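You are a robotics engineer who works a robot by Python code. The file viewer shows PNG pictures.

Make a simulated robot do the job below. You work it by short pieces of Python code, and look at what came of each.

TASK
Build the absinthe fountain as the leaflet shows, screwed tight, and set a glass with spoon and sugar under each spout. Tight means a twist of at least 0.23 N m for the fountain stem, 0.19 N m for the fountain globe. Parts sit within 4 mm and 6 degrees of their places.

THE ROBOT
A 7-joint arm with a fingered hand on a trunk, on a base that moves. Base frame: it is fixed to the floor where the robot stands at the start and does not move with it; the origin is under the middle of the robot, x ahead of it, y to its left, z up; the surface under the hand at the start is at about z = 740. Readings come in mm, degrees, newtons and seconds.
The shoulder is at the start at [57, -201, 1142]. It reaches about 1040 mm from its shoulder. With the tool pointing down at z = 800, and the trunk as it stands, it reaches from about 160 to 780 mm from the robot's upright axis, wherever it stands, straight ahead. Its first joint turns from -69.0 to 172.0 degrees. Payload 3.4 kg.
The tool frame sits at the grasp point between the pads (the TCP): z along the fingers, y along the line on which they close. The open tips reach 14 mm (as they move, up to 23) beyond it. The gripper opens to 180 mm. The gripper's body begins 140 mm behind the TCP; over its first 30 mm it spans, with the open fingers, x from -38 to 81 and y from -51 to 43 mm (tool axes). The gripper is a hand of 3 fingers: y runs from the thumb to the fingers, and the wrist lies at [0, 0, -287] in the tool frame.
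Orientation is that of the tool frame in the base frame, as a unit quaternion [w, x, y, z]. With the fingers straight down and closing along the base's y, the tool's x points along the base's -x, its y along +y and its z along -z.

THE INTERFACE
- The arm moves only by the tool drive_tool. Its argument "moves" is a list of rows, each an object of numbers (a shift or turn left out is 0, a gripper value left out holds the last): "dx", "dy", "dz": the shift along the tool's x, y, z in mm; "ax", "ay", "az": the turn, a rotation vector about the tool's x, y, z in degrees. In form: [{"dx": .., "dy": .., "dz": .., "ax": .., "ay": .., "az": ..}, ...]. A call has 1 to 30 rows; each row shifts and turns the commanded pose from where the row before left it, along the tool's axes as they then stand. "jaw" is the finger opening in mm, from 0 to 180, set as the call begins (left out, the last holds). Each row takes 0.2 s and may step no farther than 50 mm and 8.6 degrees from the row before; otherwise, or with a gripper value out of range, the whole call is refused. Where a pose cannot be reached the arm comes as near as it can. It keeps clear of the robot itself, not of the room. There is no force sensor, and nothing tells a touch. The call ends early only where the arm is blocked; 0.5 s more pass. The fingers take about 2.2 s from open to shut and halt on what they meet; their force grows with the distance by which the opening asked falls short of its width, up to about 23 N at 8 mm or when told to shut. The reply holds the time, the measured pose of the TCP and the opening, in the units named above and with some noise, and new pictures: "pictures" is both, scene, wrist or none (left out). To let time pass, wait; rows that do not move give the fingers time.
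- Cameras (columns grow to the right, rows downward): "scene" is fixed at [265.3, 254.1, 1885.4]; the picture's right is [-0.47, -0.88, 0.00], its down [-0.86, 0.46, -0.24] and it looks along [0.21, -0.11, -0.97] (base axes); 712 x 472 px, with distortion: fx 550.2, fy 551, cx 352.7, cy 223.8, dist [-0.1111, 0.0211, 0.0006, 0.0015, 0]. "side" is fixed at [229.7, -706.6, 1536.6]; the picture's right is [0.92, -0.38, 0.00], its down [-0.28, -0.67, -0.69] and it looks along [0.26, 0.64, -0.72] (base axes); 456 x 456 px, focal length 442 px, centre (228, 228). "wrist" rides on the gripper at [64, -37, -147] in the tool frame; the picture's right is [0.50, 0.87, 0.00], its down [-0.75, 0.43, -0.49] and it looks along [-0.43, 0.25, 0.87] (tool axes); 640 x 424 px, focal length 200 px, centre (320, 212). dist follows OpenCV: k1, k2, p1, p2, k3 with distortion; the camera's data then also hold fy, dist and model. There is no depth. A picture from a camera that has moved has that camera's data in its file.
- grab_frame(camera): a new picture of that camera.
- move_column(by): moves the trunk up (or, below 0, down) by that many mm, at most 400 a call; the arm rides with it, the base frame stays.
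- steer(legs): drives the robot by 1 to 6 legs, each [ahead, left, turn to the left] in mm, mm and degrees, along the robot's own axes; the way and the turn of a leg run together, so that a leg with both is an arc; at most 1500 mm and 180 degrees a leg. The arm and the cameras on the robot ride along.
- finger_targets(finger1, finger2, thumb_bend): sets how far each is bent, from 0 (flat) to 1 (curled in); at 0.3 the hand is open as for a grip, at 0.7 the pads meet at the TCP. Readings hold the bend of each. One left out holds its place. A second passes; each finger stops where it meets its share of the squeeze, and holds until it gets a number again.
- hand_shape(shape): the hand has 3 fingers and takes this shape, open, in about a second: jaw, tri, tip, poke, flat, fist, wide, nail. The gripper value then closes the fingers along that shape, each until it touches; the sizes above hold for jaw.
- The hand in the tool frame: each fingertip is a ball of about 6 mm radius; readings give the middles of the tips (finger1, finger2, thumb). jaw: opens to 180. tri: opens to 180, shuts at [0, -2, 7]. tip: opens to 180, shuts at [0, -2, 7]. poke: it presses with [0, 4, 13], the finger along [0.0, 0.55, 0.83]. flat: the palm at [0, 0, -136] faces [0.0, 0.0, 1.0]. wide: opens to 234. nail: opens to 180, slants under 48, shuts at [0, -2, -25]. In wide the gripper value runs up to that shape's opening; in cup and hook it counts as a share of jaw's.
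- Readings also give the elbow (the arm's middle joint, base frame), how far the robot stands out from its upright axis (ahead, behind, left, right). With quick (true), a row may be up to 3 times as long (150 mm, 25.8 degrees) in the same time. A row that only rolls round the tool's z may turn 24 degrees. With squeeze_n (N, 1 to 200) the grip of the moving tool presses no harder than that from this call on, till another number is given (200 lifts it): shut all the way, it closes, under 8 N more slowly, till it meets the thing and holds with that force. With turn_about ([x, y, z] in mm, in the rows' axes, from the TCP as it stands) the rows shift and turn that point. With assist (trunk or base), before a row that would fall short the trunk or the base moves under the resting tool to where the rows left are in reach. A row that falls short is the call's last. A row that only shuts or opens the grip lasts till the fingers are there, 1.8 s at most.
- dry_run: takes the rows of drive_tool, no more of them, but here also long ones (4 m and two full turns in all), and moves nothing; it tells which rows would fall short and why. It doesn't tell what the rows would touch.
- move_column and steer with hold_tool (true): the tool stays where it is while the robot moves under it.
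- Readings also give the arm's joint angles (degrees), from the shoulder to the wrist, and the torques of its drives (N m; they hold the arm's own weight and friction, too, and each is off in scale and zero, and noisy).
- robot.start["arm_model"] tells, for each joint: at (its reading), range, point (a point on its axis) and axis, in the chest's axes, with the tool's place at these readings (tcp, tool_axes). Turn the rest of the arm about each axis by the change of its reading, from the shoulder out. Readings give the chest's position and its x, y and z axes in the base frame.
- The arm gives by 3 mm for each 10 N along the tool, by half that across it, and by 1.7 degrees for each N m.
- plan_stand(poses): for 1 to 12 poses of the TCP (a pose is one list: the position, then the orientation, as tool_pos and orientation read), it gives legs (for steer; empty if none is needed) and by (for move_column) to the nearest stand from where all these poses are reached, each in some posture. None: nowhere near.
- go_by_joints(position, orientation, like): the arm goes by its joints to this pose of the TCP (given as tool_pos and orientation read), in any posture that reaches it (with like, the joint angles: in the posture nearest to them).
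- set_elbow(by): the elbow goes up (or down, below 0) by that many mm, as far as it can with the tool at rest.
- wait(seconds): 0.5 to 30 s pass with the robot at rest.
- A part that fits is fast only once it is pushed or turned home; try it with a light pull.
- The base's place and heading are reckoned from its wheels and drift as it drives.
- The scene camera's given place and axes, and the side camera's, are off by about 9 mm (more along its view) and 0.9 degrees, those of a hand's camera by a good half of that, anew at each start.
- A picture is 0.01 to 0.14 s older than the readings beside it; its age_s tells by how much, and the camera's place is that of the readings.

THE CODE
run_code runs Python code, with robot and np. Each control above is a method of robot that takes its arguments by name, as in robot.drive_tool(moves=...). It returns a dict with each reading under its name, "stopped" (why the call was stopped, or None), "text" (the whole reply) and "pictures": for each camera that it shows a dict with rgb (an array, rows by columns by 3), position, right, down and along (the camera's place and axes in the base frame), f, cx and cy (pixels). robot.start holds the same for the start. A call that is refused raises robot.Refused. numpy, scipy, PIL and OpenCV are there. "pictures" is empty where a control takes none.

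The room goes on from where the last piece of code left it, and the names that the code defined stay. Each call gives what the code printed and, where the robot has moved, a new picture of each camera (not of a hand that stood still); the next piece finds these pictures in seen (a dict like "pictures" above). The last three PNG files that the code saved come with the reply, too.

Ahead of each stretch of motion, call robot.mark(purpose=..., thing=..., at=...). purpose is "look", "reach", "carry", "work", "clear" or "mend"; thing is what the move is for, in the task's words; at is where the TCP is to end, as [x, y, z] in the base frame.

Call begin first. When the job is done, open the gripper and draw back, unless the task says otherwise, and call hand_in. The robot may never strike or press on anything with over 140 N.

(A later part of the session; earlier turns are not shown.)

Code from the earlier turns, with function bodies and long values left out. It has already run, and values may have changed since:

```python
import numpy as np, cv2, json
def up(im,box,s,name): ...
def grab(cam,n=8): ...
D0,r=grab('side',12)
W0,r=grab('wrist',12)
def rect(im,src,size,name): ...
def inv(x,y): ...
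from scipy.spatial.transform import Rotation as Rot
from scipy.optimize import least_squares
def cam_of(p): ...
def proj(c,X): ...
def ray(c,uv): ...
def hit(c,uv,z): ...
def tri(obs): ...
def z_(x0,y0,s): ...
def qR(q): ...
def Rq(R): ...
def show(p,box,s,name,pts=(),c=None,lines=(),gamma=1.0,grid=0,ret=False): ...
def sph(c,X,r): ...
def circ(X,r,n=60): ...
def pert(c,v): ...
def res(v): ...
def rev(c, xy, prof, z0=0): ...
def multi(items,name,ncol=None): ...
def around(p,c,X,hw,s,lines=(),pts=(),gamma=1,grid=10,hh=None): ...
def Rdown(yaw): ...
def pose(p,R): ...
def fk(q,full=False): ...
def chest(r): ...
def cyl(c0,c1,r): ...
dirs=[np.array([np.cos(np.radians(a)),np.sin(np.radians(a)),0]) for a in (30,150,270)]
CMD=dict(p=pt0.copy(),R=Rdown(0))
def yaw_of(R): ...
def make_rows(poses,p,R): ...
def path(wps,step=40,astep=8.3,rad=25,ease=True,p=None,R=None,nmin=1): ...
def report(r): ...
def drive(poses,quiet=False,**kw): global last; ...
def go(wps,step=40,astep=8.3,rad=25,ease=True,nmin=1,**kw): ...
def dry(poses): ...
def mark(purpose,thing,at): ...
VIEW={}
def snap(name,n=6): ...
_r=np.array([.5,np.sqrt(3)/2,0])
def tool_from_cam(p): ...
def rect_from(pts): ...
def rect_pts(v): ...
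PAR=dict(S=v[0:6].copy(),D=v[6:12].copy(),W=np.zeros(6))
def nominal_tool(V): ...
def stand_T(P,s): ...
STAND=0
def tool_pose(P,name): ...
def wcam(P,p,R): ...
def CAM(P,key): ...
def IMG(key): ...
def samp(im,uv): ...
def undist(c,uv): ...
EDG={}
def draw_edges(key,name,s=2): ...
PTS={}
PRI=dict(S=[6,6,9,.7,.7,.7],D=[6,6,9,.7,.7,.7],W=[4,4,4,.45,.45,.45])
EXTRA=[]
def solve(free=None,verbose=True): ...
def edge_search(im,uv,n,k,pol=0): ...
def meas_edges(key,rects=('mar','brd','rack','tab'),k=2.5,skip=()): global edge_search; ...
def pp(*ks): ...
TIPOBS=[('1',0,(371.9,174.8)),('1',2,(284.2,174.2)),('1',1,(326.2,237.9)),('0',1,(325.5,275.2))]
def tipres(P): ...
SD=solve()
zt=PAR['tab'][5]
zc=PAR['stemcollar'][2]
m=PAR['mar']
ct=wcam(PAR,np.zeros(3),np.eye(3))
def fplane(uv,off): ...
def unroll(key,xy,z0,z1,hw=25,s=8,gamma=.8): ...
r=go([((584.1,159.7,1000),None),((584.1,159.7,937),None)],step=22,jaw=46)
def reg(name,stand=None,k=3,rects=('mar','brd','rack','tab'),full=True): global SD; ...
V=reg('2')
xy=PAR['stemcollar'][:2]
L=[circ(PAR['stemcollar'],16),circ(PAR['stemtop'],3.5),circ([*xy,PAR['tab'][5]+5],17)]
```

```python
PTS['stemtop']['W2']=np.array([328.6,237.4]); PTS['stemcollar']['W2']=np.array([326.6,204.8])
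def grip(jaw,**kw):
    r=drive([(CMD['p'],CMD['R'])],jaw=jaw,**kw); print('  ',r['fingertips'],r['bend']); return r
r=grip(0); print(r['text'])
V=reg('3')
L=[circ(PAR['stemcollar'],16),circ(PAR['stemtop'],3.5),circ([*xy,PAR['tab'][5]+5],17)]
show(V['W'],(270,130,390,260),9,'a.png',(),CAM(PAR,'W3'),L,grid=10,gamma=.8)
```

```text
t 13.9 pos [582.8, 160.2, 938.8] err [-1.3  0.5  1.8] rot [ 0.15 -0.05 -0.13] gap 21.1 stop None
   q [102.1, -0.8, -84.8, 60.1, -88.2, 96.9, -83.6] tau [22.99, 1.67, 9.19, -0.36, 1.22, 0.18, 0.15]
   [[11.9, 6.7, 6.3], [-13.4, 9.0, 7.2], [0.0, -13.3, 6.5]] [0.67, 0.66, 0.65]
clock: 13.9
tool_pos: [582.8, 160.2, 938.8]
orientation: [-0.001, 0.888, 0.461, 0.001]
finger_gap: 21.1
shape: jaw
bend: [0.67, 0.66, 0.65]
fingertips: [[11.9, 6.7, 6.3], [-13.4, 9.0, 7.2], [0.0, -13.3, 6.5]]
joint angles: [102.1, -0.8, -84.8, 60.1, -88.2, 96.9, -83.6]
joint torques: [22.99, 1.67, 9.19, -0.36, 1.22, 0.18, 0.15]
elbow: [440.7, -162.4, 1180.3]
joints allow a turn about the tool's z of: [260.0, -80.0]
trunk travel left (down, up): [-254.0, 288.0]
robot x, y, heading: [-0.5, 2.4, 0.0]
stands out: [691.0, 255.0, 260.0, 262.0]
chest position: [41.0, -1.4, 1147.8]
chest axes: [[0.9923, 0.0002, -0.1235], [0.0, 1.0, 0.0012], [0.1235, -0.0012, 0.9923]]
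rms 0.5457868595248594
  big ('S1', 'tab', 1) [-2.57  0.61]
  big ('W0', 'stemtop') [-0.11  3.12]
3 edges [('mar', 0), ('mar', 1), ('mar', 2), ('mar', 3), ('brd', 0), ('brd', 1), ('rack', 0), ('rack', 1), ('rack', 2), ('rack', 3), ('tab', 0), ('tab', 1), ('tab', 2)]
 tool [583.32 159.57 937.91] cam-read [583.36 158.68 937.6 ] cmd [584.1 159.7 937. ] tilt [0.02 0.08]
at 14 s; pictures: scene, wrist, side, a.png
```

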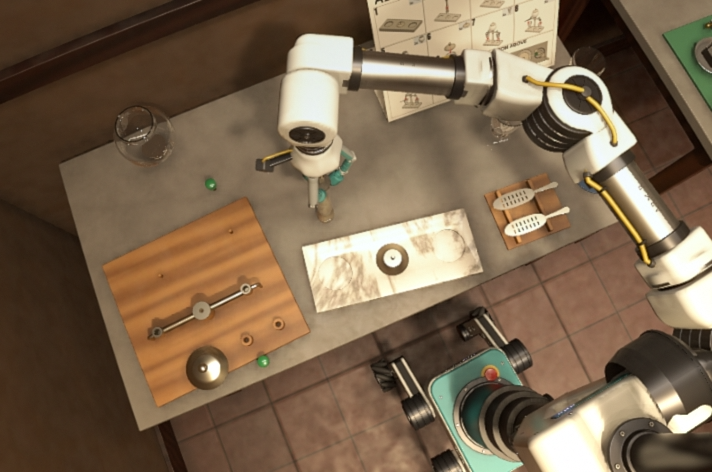

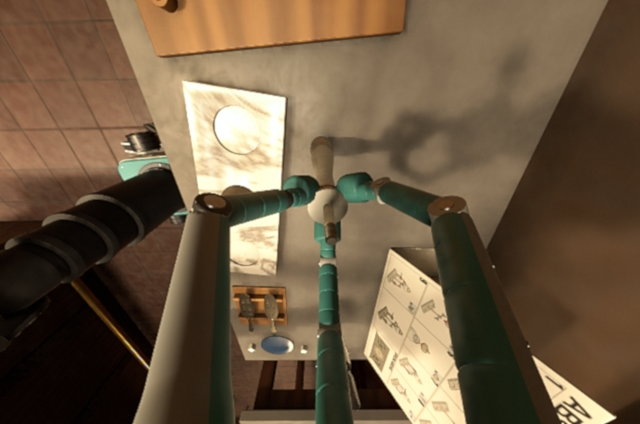

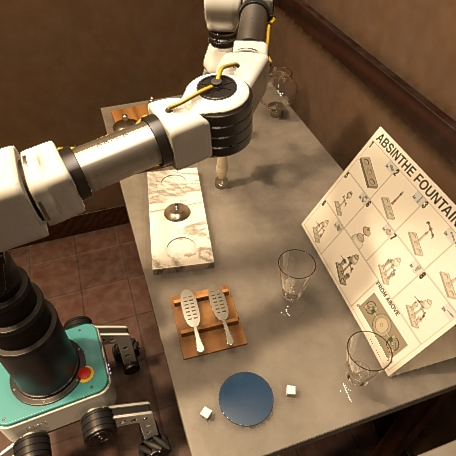

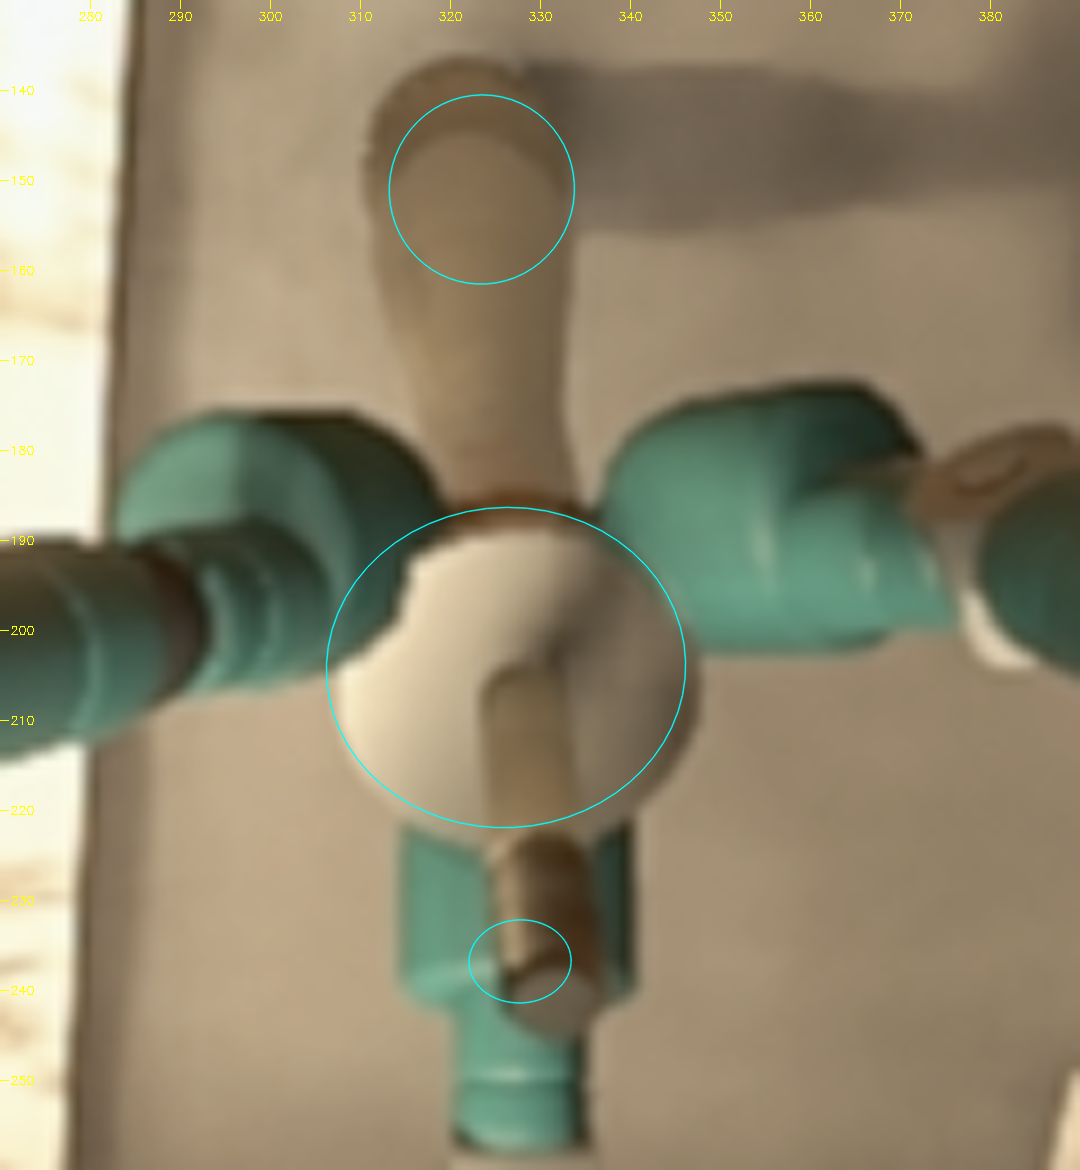

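```python
def circ3(c,n,r,N=72):
    n=np.array(n,float); n=n/np.linalg.norm(n); u=np.cross([0,1,0.01],n); u/=np.linalg.norm(u); v=np.cross(n,u); t=np.linspace(0,2*np.pi,N+1)
    return np.array(c)+r*(np.outer(np.cos(t),u)+np.outer(np.sin(t),v))
def circ_edges(key,c0,n,r,arcs=((0,360),),k=2.5,pol=0,thr=6,cam=None,N=72):
    """arcs: image angles (deg, 0=right, 90=down)"""
    c=cam or CAM(PAR,key); uv=proj(c,circ3(c0,n,r,N)); d=np.roll(uv[:-1],-1,0)-np.roll(uv[:-1],1,0); uv=uv[:-1]
    nn=np.stack([d[:,1],-d[:,0]],1); nn/=np.linalg.norm(nn,axis=1)[:,None]; m=uv.mean(0)
    if np.sum((uv-m)*nn)<0: nn=-nn
    a=np.degrees(np.arctan2((uv-m)[:,1],(uv-m)[:,0])); ok=np.zeros(len(uv),bool)
    for a0,a1 in arcs: ok|=((a-a0)%360)<=(a1-a0)
    uv,nn=uv[ok],nn[ok]; o,g=edge_search(IMG(key)['f32'],uv,nn,k,pol); return (uv+nn*o[:,None])[g>thr]
def dist_poly(P,Q):
    A,B=Q[:-1],Q[1:]; d=B-A; t=np.clip(((P[:,None]-A)*d).sum(2)/(d*d).sum(1),0,1); F=A+t[...,None]*d; D=np.linalg.norm(P[:,None]-F,axis=2); i=D.argmin(1); j=np.arange(len(P))
    m=Q.mean(0); return D[j,i]*np.sign(np.linalg.norm(P-m,axis=1)-np.linalg.norm(F[j,i]-m,axis=1))
up_=np.array([0,0,1.])
# reference: foot circle in view 2 (upright)
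e2=circ_edges('W2',[*xy,PAR['tab'][5]+5],up_,17,[(195,345)],k=2); print(dist_poly(e2,proj(CAM(PAR,'W2'),circ3([*xy,PAR['tab'][5]+5],up_,17))))
multi([around(VIEW[n][k],CAM(PAR,k+n),[*xy,760],14,12,[circ([*xy,PAR['tab'][5]],17)],hh=22) for k in 'DS' for n in '23'],'a.png')
multi([show(VIEW[n]['W'],(305,128,345,175),14,None,grid=10,gamma=.8,ret=True) for n in '23'],'b.png')
```

```text
[ 1.8 -0.2 -0.3 -0.5 -0.7 -0.9  0.7  0.7  0.6  0.7  0.6  0.7  0.8  0.8  0.7  0.8  0.9  1.   0.9  0.9  0.7  0.8  0.8  0.8  0.8  0.8  0.8  0.6  0.7]
at 14 s; pictures: a.png, b.png
```

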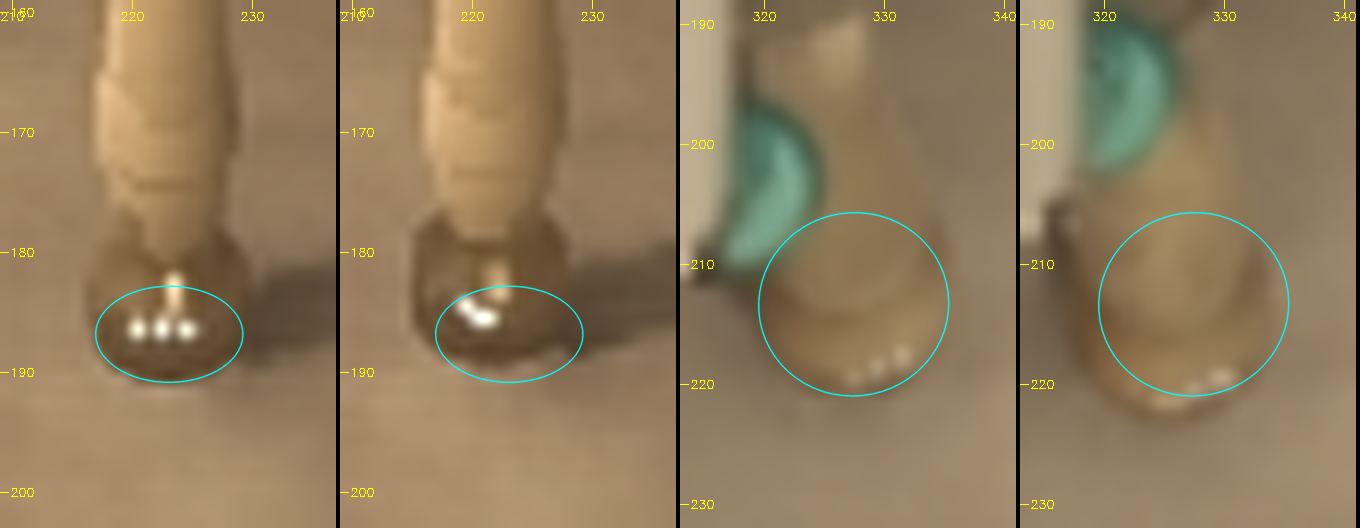

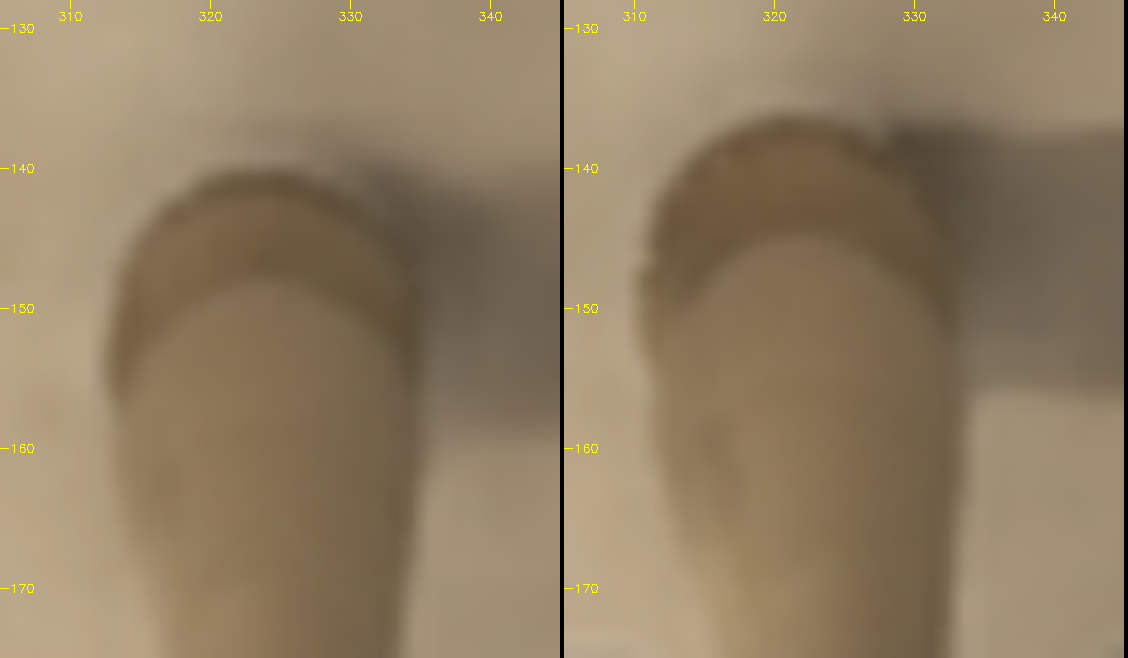

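```python
SD=solve(verbose=False)
LST=PAR['stemcollar'][2]-PAR['tab'][5]; LTOP=PAR['stemtop'][2]-PAR['stemcollar'][2]; print(LST,LTOP)
def axis_dir(x): d=np.array([np.tan(np.radians(x[3])),np.tan(np.radians(x[4])),1.]); return d/np.linalg.norm(d)
def fit_axis(x0,circles,points,prior=None,it=2,k=2.5,show_res=True):
    """circles: (key, axial offset, radius, arcs, weight); points: (key, offset, uv)"""
    x=np.array(x0,float); Cs={c[0]:CAM(PAR,c[0]) for c in list(circles)+list(points)}
    for i in range(it):
        d=axis_dir(x); E=[circ_edges(c[0],x[:3]+d*c[1],d,c[2],c[3],k=k if i==0 else 1.2,pol=c[5] if len(c)>5 else 0) for c in circles]
        def res(y,sep=False):
            d=axis_dir(y); r=[dist_poly(e,proj(Cs[c[0]],circ3(y[:3]+d*c[1],d,c[2])))/.5*c[4] for c,e in zip(circles,E) if len(e)]
            r+=[(proj(Cs[k_],y[:3]+d*o)[0]-uv)/.15 for k_,o,uv in points]
            if prior is not None: r.append((y-x0)/np.array(prior))
            return r if sep else np.concatenate(r)
        s=least_squares(res,x,loss='soft_l1'); x=s.x
    if show_res: print('fit',x,'sd',np.sqrt(np.diag(np.linalg.pinv(s.jac.T@s.jac))),[(len(r),round(float(np.mean(r)),2),round(float(np.std(r)),2)) for r in res(x,True)])
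    return x
x2=fit_axis([*PAR['stemcollar'],0,0],[('W2',0,16,[(130,410)],1),('W2',-LST+4,18.1,[(215,315)],1),('D2',-LST+2,17.5,[(40,170)],1),('S2',-LST+3,18,[(20,150)],1)],[('W2',LTOP,PTS['stemtop']['W2'])],prior=[9,9,2,9,9])
x3=fit_axis(x2+[0.5,-1,1,1.2,-1.9],[('W3',0,16,[(150,170),(240,290),(-10,60),(110,150)],1),('W3',-LST+4,18.1,[(195,290)],1),('D3',-LST+2,17.5,[(60,170)],1),('S3',-LST+3,18,[(40,150)],1)],[('W3',LTOP,np.array([331.3,241.2]))],prior=[9,9,2,9,9])
def stem_lines(x):
    d=axis_dir(x); return [circ3(x[:3]+d*o,d,r) for o,r in((0,16),(LTOP,3.5),(-LST+3,18))]
multi([show(VIEW['3']['W'],(295,128,360,255),8,None,(),CAM(PAR,'W3'),stem_lines(x3),grid=10,gamma=.8,ret=True)]+[around(VIEW['3'][k],CAM(PAR,k+'3'),[*xy,760],14,12,stem_lines(x3),hh=22) for k in 'DS'],'a.png')
```

```text
199.78556105229393 42.74087828834479
fit [582.51 160.08 942.72  -0.24  -0.02] sd [0.07 0.27 0.56 0.08 0.09] [(54, 0.03, 0.82), (18, -0.32, 0.62), (11, -0.49, 2.54), (26, -0.04, 1.1), (2, 4.65, 4.42), (5, 0.32, 0.6)]
fit [583.48 159.45 944.54   0.85  -1.93] sd [0.08 0.35 0.59 0.09 0.1 ] [(37, -0.22, 0.64), (19, 0.02, 0.46), (11, -1.06, 2.45), (22, -0.6, 0.98), (2, 5.35, 5.94), (5, 0.1, 0.16)]
at 14 s; pictures: a.png
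```

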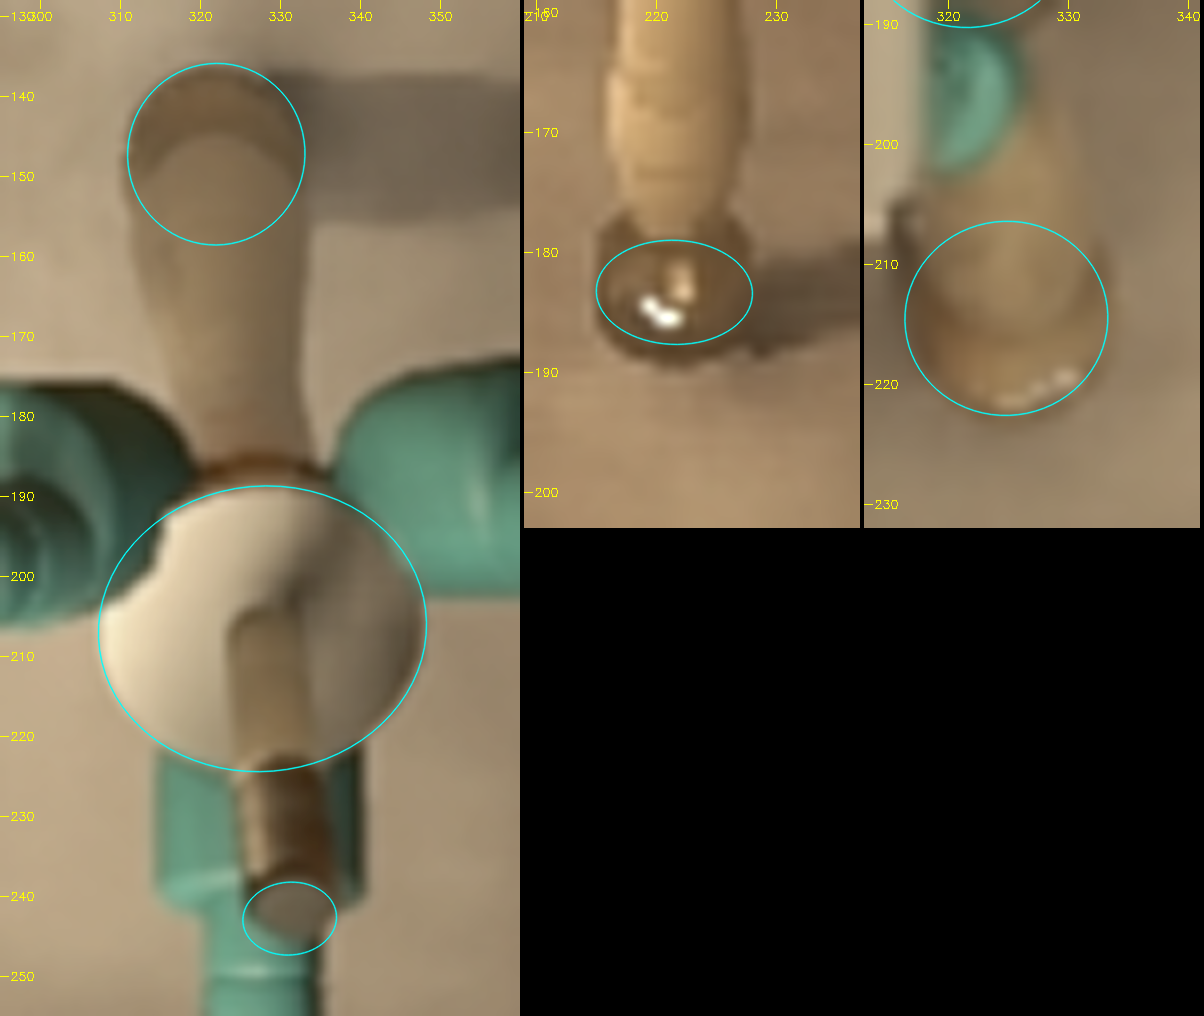

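```python
def in_tool(name,x):
    p,R=tool_pose(PAR,name); return R.T@(x[:3]-p),R.T@axis_dir(x)
def level(R,dt):
    """smallest change of R that makes tool-frame direction dt point up"""
    d=R@dt; ax=np.cross(d,up_); s=np.linalg.norm(ax)
    return Rot.from_rotvec(ax/max(s,1e-12)*np.arctan2(s,d@up_)).as_matrix()@R
def Rz(a): return Rot.from_euler('z',a,degrees=True).as_matrix()
xs=np.r_[PAR['stemcollar'],0,0]+(x3-x2)*[1,1,.6,1,1]
At,dt=in_tool('3',xs); Ft=At-dt*LST; print(At,dt,Ft)
PIN=np.array([*PAR['mar'][:2],PAR['mar'][5]+26]); print(PIN)
R1=level(Rz(77)@CMD['R'],dt); pH=PIN+[0,0,9]-R1@Ft; print(pH)
Rm=level(Rz(15)@CMD['R'],dt)
mark('carry','fountain stem',pH)
ps=path([(CMD['p']+[0,0,25],None),(CMD['p']+[-15,-5,78],Rm),(pH+[0,0,14],R1),(pH,None)],step=25,astep=7,rad=20); print(len(ps))
r=drive(ps); print(r['fingertips'])
V=reg('4')
p,R=tool_pose(PAR,'4'); d=R@dt; x4=np.r_[p+R@At,np.degrees(d[:2]/d[2])]; print(x4)
BOSS=lambda:rev(None,PAR['mar'][:2],[(33,0),(18.5,13)],PAR['mar'][5])
multi([around(V['W'],CAM(PAR,'W4'),PIN+[0,0,100],32,8,stem_lines(x4)+BOSS(),gamma=.8,hh=75)]+[around(V[k],CAM(PAR,k+'4'),PIN,22,11,stem_lines(x4)+BOSS(),hh=30) for k in 'DS'],'a.png')
```

```text
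[-0.76  0.51 -2.89] [-0.01  0.03 -1.  ] [  2.21  -6.31 196.76]
[427.03  86.78 788.09]
[426.25  87.04 993.96]
14
t 18.1 pos [426.6, 87.9, 995.0] err [0.35 0.86 1.04] rot [ 0.08  0.06 -0.16] gap 20.1 stop None
   q [106.5, 13.8, -79.7, 99.5, -80.8, 100.0, -134.6] tau [19.22, 1.4, 9.23, -1.46, 1.08, 0.08, -0.1]
[[12.1, 7.7, 5.9], [-13.4, 9.0, 7.2], [-0.4, -12.5, 5.2]]
rms 0.5470454772502577
  big ('S1', 'tab', 1) [-2.73  0.6 ]
  big ('W0', 'stemtop') [-0.03  2.96]
4 edges [('mar', 0), ('mar', 1), ('mar', 2), ('mar', 3), ('brd', 0), ('brd', 1), ('brd', 2), ('brd', 3), ('rack', 0), ('rack', 1), ('rack', 2), ('rack', 3), ('tab', 0), ('tab', 1), ('tab', 2), ('tab', 3)]
 tool [425.69  88.03 994.34] cam-read [426.02  88.24 993.62] cmd [426.25  87.04 993.96] tilt [2.07 0.72]
[426.47  87.77 997.26  -0.04  -0.05]
at 18 s; pictures: scene, wrist, side, a.png
```

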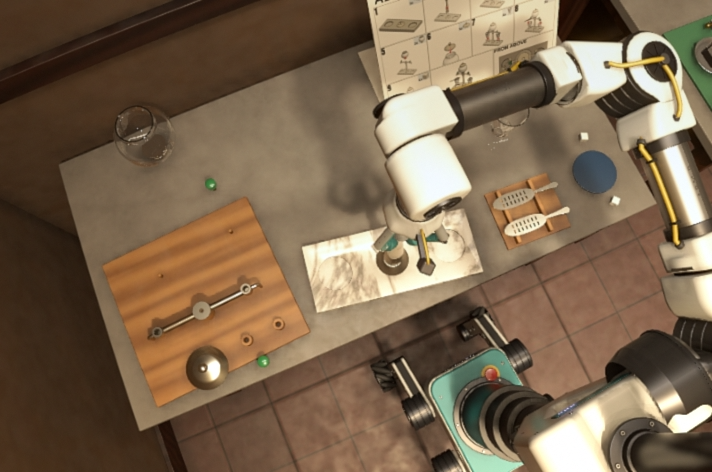

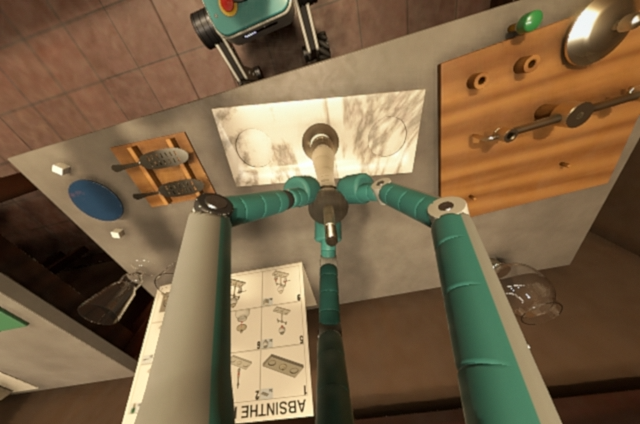

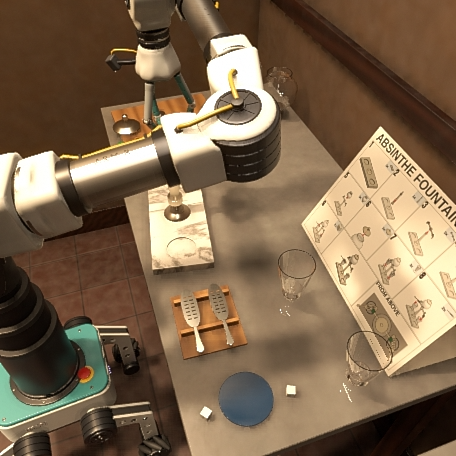

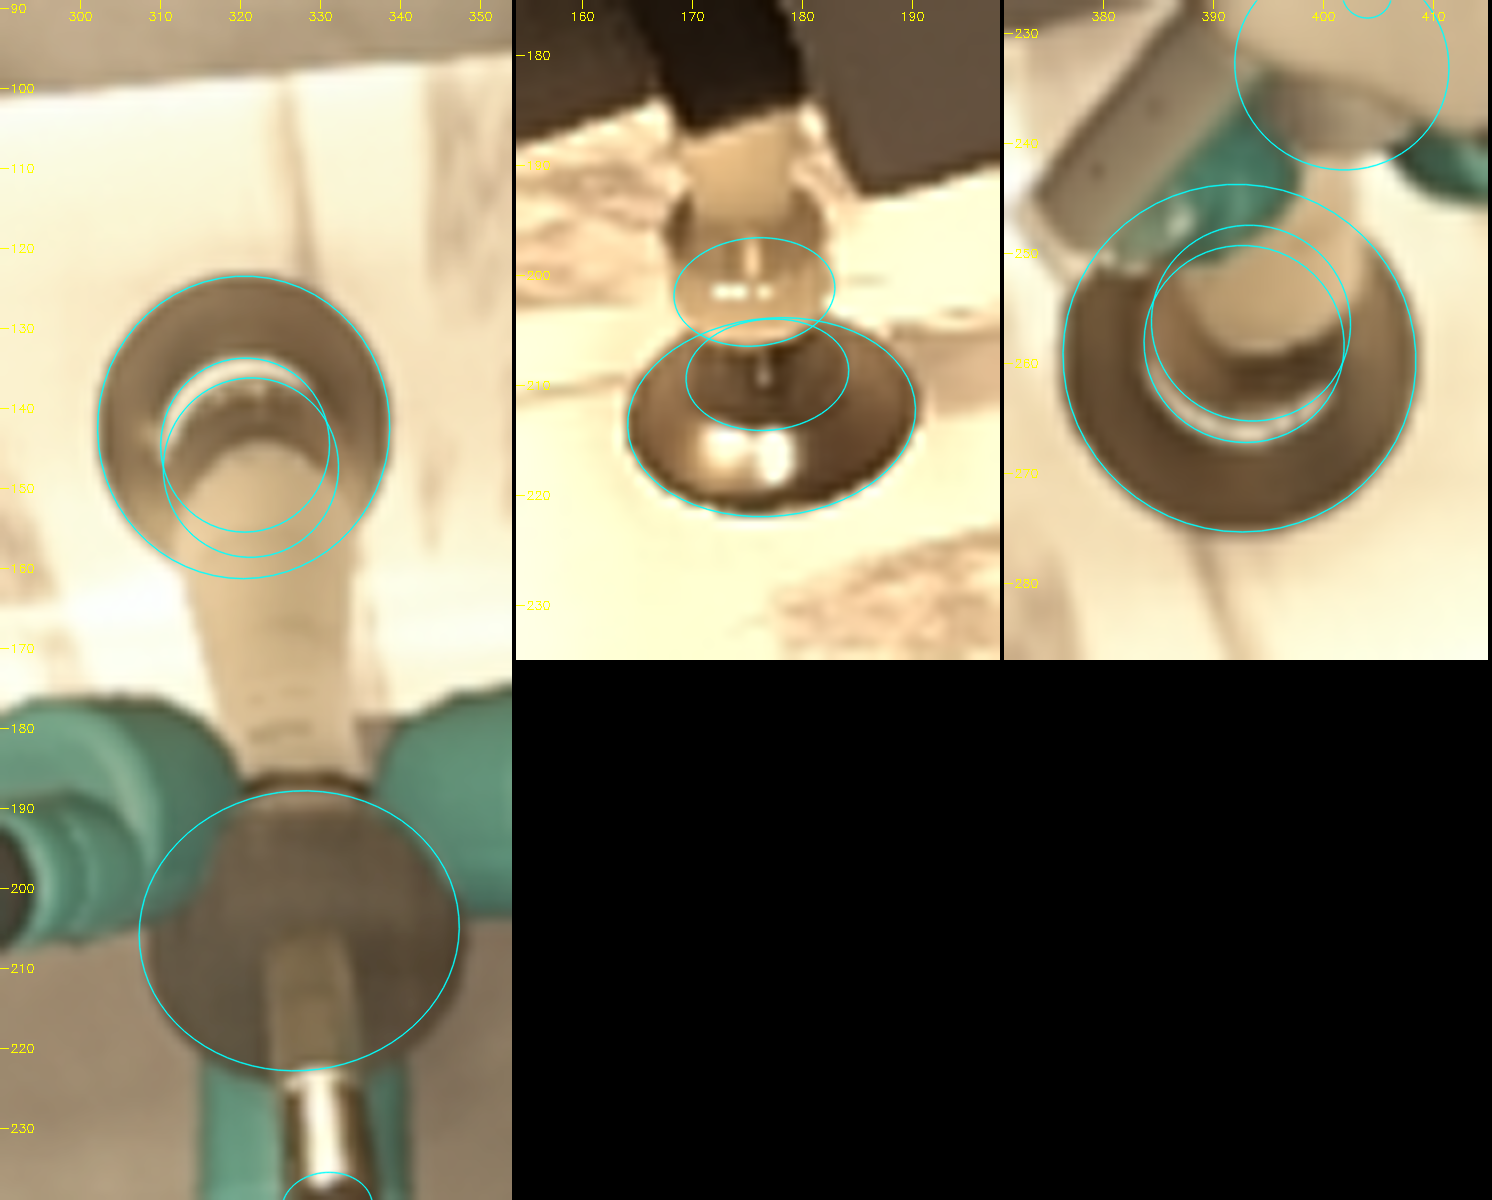

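```python
def fit_circle(c0,r0,obs,free='xyr',it=3,k=2,prior_z=None,verbose=True):
    """horizontal circle; obs: (key,arcs,pol)"""
    x=np.r_[c0,r0].astype(float); idx=['xyzr'.index(a) for a in free]; Cs={o[0]:CAM(PAR,o[0]) for o in obs}
    for i in range(it):
        E=[circ_edges(o[0],x[:3],up_,x[3],o[1],k=k if i==0 else 1.1,pol=o[2] if len(o)>2 else 0) for o in obs]
        def res(y,sep=False):
            z=x.copy(); z[idx]=y; r=[dist_poly(e,proj(Cs[o[0]],circ3(z[:3],up_,z[3])))/.25 for o,e in zip(obs,E) if len(e)]
            return r if sep else np.concatenate(r)
        s=least_squares(res,x[idx],loss='soft_l1'); x[idx]=s.x
    if verbose: print(x,'sd',np.sqrt(np.diag(np.linalg.pinv(s.jac.T@s.jac))),[(len(r),round(float(np.mean(r))*.25,2),round(float(np.std(r))*.25,2)) for r in res(x[idx],True)])
    return x
zm=PAR['mar'][5]; b0=[*PAR['mar'][:2],zm+1]
for o in [('W4',[(130,410)],1),('S4',[(-30,210)],1),('D4',[(-30,210)],1),('S1',[(0,360)],1),('W0',[(30,320)],1)]: fit_circle(b0,33,[o])
fit_circle([*PAR['mar'][:2],zm+13],18.5,[('S1',[(0,360)],-1),('W0',[(0,360)],-1),('W4',[(190,320)],-1)],'xyzr')
f0=[426.6,88,800]
fit_circle(f0,18,[('W4',[(200,320)],1)],'xy'); fit_circle(f0,18,[('S4',[(30,150)],1)],'xy')
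fit_circle([426.6,88,798],17.5,[('D4',[(30,150)],-1)],'xz')
multi([around(V['W'],CAM(PAR,'W4'),PIN,16,15,gamma=.8)]+[around(V[k],CAM(PAR,k+'4'),PIN,16,15) for k in 'DS'],'a.png')
```

```text
[427.3   87.22 763.42  33.42] sd [0.13 0.09 0.08] [(54, 0.01, 0.18)]
[427.42  87.14 763.42  33.63] sd [0.17 0.12 0.11] [(48, -0.01, 0.16)]
[427.48  87.17 763.42  33.59] sd [0.16 0.22 0.13] [(52, 0.0, 0.13)]
[427.46  87.17 763.42  33.64] sd [0.1  0.09 0.07] [(72, 0.0, 0.11)]
[427.52  87.1  763.42  33.28] sd [0.1  0.14 0.09] [(57, 0.0, 0.12)]
[427.52  87.22 774.63  18.44] sd [0.06 0.07 0.19 0.04] [(72, -0.05, 0.1), (72, 0.0, 0.15), (26, 0.18, 0.15)]
[426.93  89.13 800.    18.  ] sd [0.14 0.3 ] [(21, -0.08, 0.29)]
[428.04  88.73 800.    18.  ] sd [0.16 0.23] [(24, -0.03, 0.23)]
[425.98  88.   800.08  17.5 ] sd [0.47 0.26] [(19, 0.0, 0.09)]
at 18 s; pictures: a.png
```

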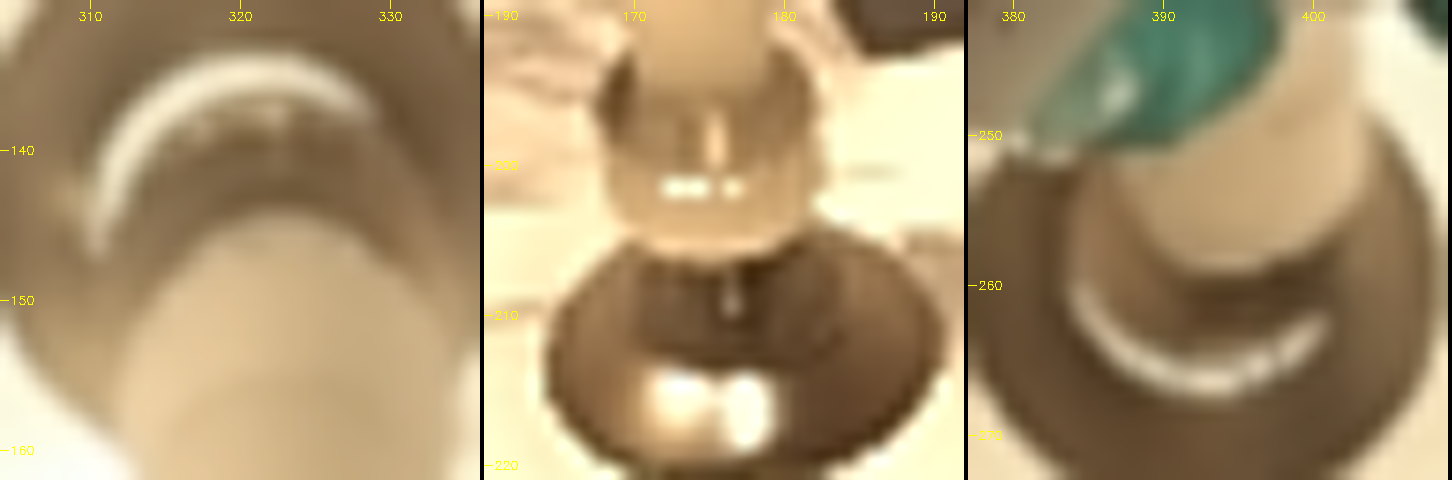

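```python
AX=np.array([427.45,87.17]); ZB=774.6
def jac(r):
    cp,cR=chest(r); P,Rr,pts,axs=fk(r['joint angles'],True); P=cR@P; pts=pts@cR.T; axs=axs@cR.T
    return np.vstack([np.cross(axs,(P-pts)/1000).T,axs.T])
def tau_avg(n=3):
    global last
    T=[last['joint torques']]
    for i in range(n-1): last=robot.wait(seconds=.5); T.append(last['joint torques'])
    return np.mean(T,0)
def force(t1,t0,r=None):
    J=jac(r or last); sig=np.array([.6,.5,.5,.3,.08,.06,.04]); A=(J[:3].T/sig[:,None])[:6]
    return -np.linalg.lstsq(A,((np.array(t1)-t0)/sig)[:6],rcond=None)[0]
tau0=np.array(last['joint torques'])
mark('carry','fountain stem',CMD['p']+[.8,-1.7,-15])
r=go([(CMD['p']+[.8,-1.7,-4],None),(CMD['p']+[.8,-1.7,-15],None)],step=3,rad=0); print(r['fingertips'],force(r['joint torques'],tau0))
V=reg('5',full=False)
def look_boss(n,name='a.png'):
    V=VIEW[n]; p,R=tool_pose(PAR,n); d=R@dt; x=np.r_[p+R@At,np.degrees(d[:2]/d[2])]; print('pred',x,'foot',p+R@Ft)
    multi([around(V['W'],CAM(PAR,'W'+n),PIN+[0,0,100],32,8,stem_lines(x),gamma=.8,hh=75)]+[around(V[k],CAM(PAR,k+n),PIN,20,12,[circ([*AX,ZB],18.4)],hh=30) for k in 'DS'],name)
look_boss('5')
```

```text
t 19.9 pos [425.7, 85.5, 980.3] err [-1.35  0.16  1.34] rot [ 0.08  0.06 -0.16] gap 20.1 stop None
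   q [105.3, 14.3, -80.5, 100.6, -82.0, 99.1, -134.4] tau [18.75, 1.41, 8.53, -2.17, 1.07, -0.1, 0.13]
[[12.1, 7.7, 5.9], [-13.4, 9.0, 7.2], [-0.4, -12.5, 5.2]] [-0.1  -0.61  0.73]
rms 0.5381849658969006
  big ('S1', 'tab', 1) [-2.73  0.6 ]
  big ('W0', 'stemtop') [-0.03  2.96]
5 edges [('mar', 0), ('mar', 1), ('mar', 2), ('mar', 3), ('brd', 0), ('brd', 1), ('brd', 2), ('brd', 3), ('rack', 0), ('rack', 1), ('rack', 2), ('rack', 3), ('tab', 0), ('tab', 1), ('tab', 2), ('tab', 3)]
 tool [425.89  85.89 979.98] cam-read [425.63  86.41 979.29] cmd [427.05  85.34 978.96] tilt [2.02 0.76]
pred [426.68  85.63 982.9    0.01  -0.09] foot [426.64  85.93 783.11]
at 20 s; pictures: scene, wrist, side, a.png
```

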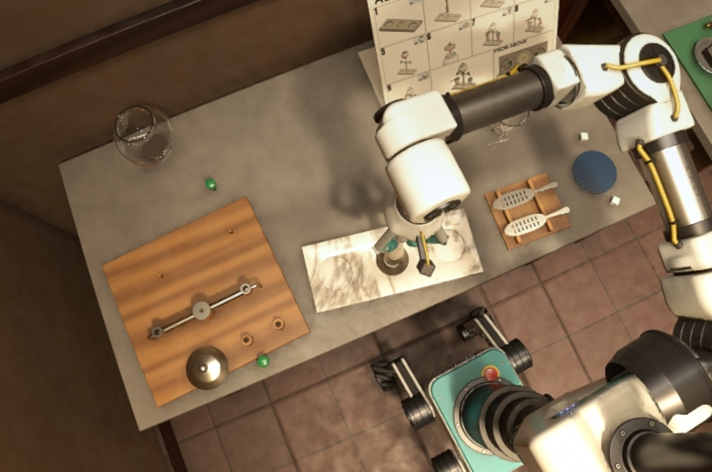

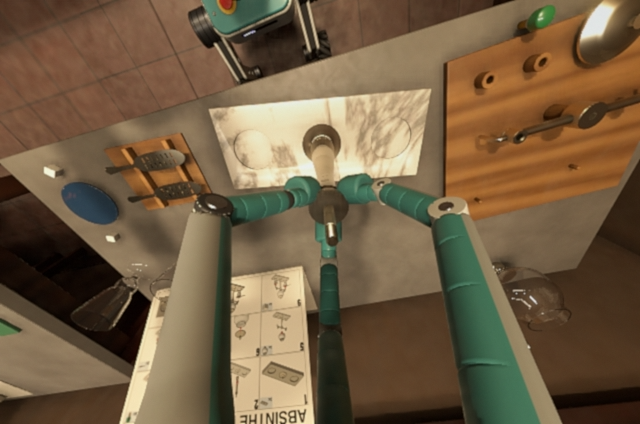

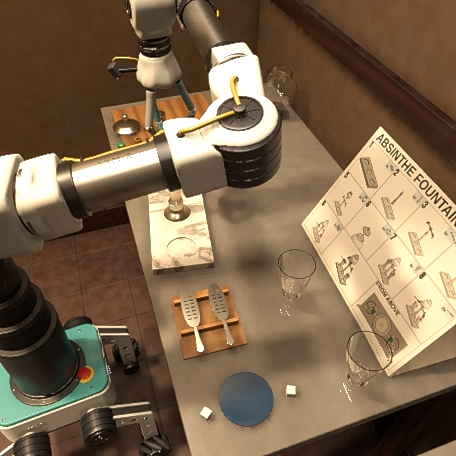

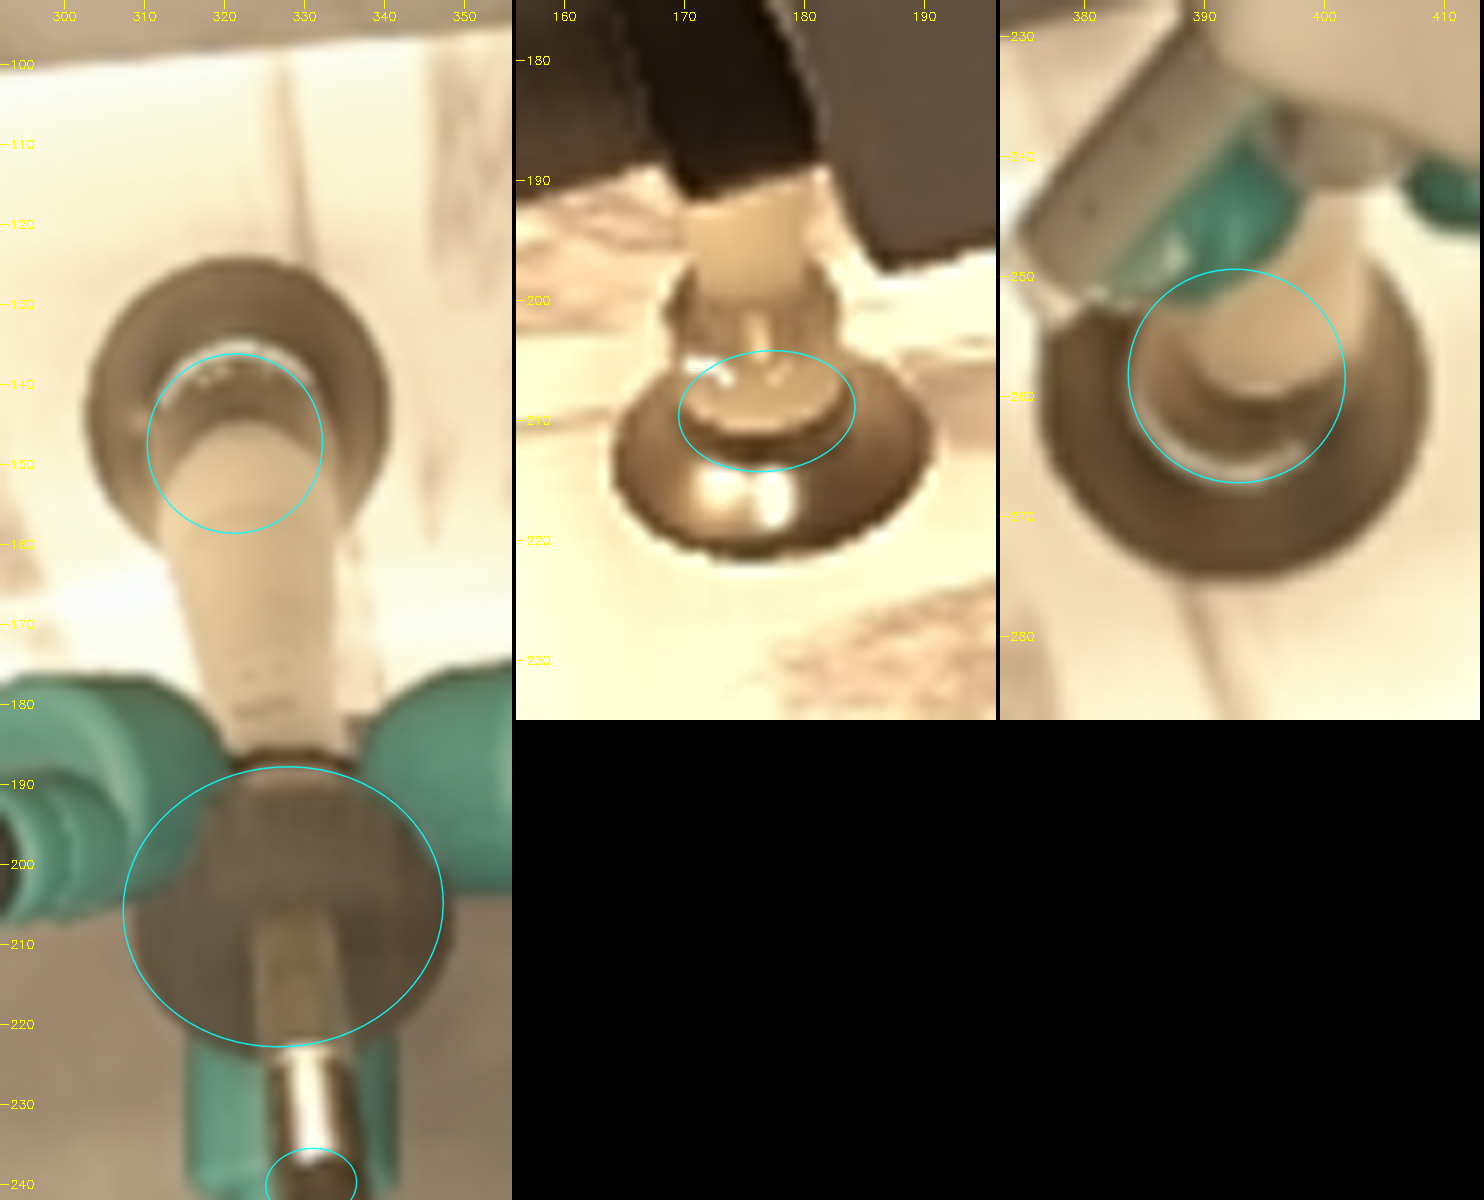

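```python
def foot_meas(n):
    p,R=tool_pose(PAR,n); f=p+R@Ft
    fit_circle(f+[0,0,3],18,[('W'+n,[(205,325)],1)],'xy',k=1.5); fit_circle(f+[.7,1,3],18,[('S'+n,[(30,150)],1)],'xy',k=1.5)
    return fit_circle([*AX,f[2]+2],17.5,[('D'+n,[(30,150)],-1)],'xz')
foot_meas('5')
r=go([(CMD['p']+[.5,0.2,-5],None)],step=2,rad=0); print(r['fingertips'],force(r['joint torques'],tau0))
V=reg('6',full=False); look_boss('6'); foot_meas('6')
```

```text
[428.08  86.78 786.11  18.  ] sd [0.16 0.29] [(24, -0.15, 0.43)]
[429.54  87.01 786.11  18.  ] sd [0.25 0.32] [(22, -0.12, 0.42)]
[427.13  87.17 784.73  17.5 ] sd [0.4  0.26] [(20, 0.0, 0.05)]
t 20.9 pos [426.5, 86.0, 975.0] err [-1.05  0.46  1.04] rot [ 0.08  0.06 -0.16] gap 20.3 stop None
   q [104.9, 14.3, -80.8, 100.7, -82.4, 98.8, -134.3] tau [18.74, 2.06, 8.96, -2.08, 0.76, 0.24, -0.15]
[[12.1, 7.7, 5.9], [-13.4, 9.0, 7.2], [-0.4, -12.5, 5.2]] [-1.11  0.6   0.46]
rms 0.5277715600019768
  big ('S1', 'tab', 1) [-2.73  0.6 ]
  big ('W0', 'stemtop') [-0.03  2.96]
6 edges [('mar', 0), ('mar', 1), ('mar', 2), ('mar', 3), ('brd', 0), ('brd', 1), ('brd', 2), ('brd', 3), ('rack', 0), ('rack', 1), ('rack', 2), ('rack', 3), ('tab', 0), ('tab', 1), ('tab', 2), ('tab', 3)]
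 tool [426.    86.46 974.99] cam-read [425.93  86.52 975.14] cmd [427.55  85.54 973.96] tilt [2.06 0.76]
pred [426.79  86.19 977.9   -0.03  -0.09] foot [426.9   86.51 778.12]
[428.91  86.89 781.12  18.  ] sd [0.14 0.23] [(21, -0.08, 0.26)]
[430.11  86.73 781.12  18.  ] sd [0.22 0.31] [(23, -0.14, 0.44)]
[427.99  87.17 780.09  17.5 ] sd [0.49 0.31] [(20, 0.01, 0.16)]
at 21 s; pictures: scene, wrist, side, a.png
```

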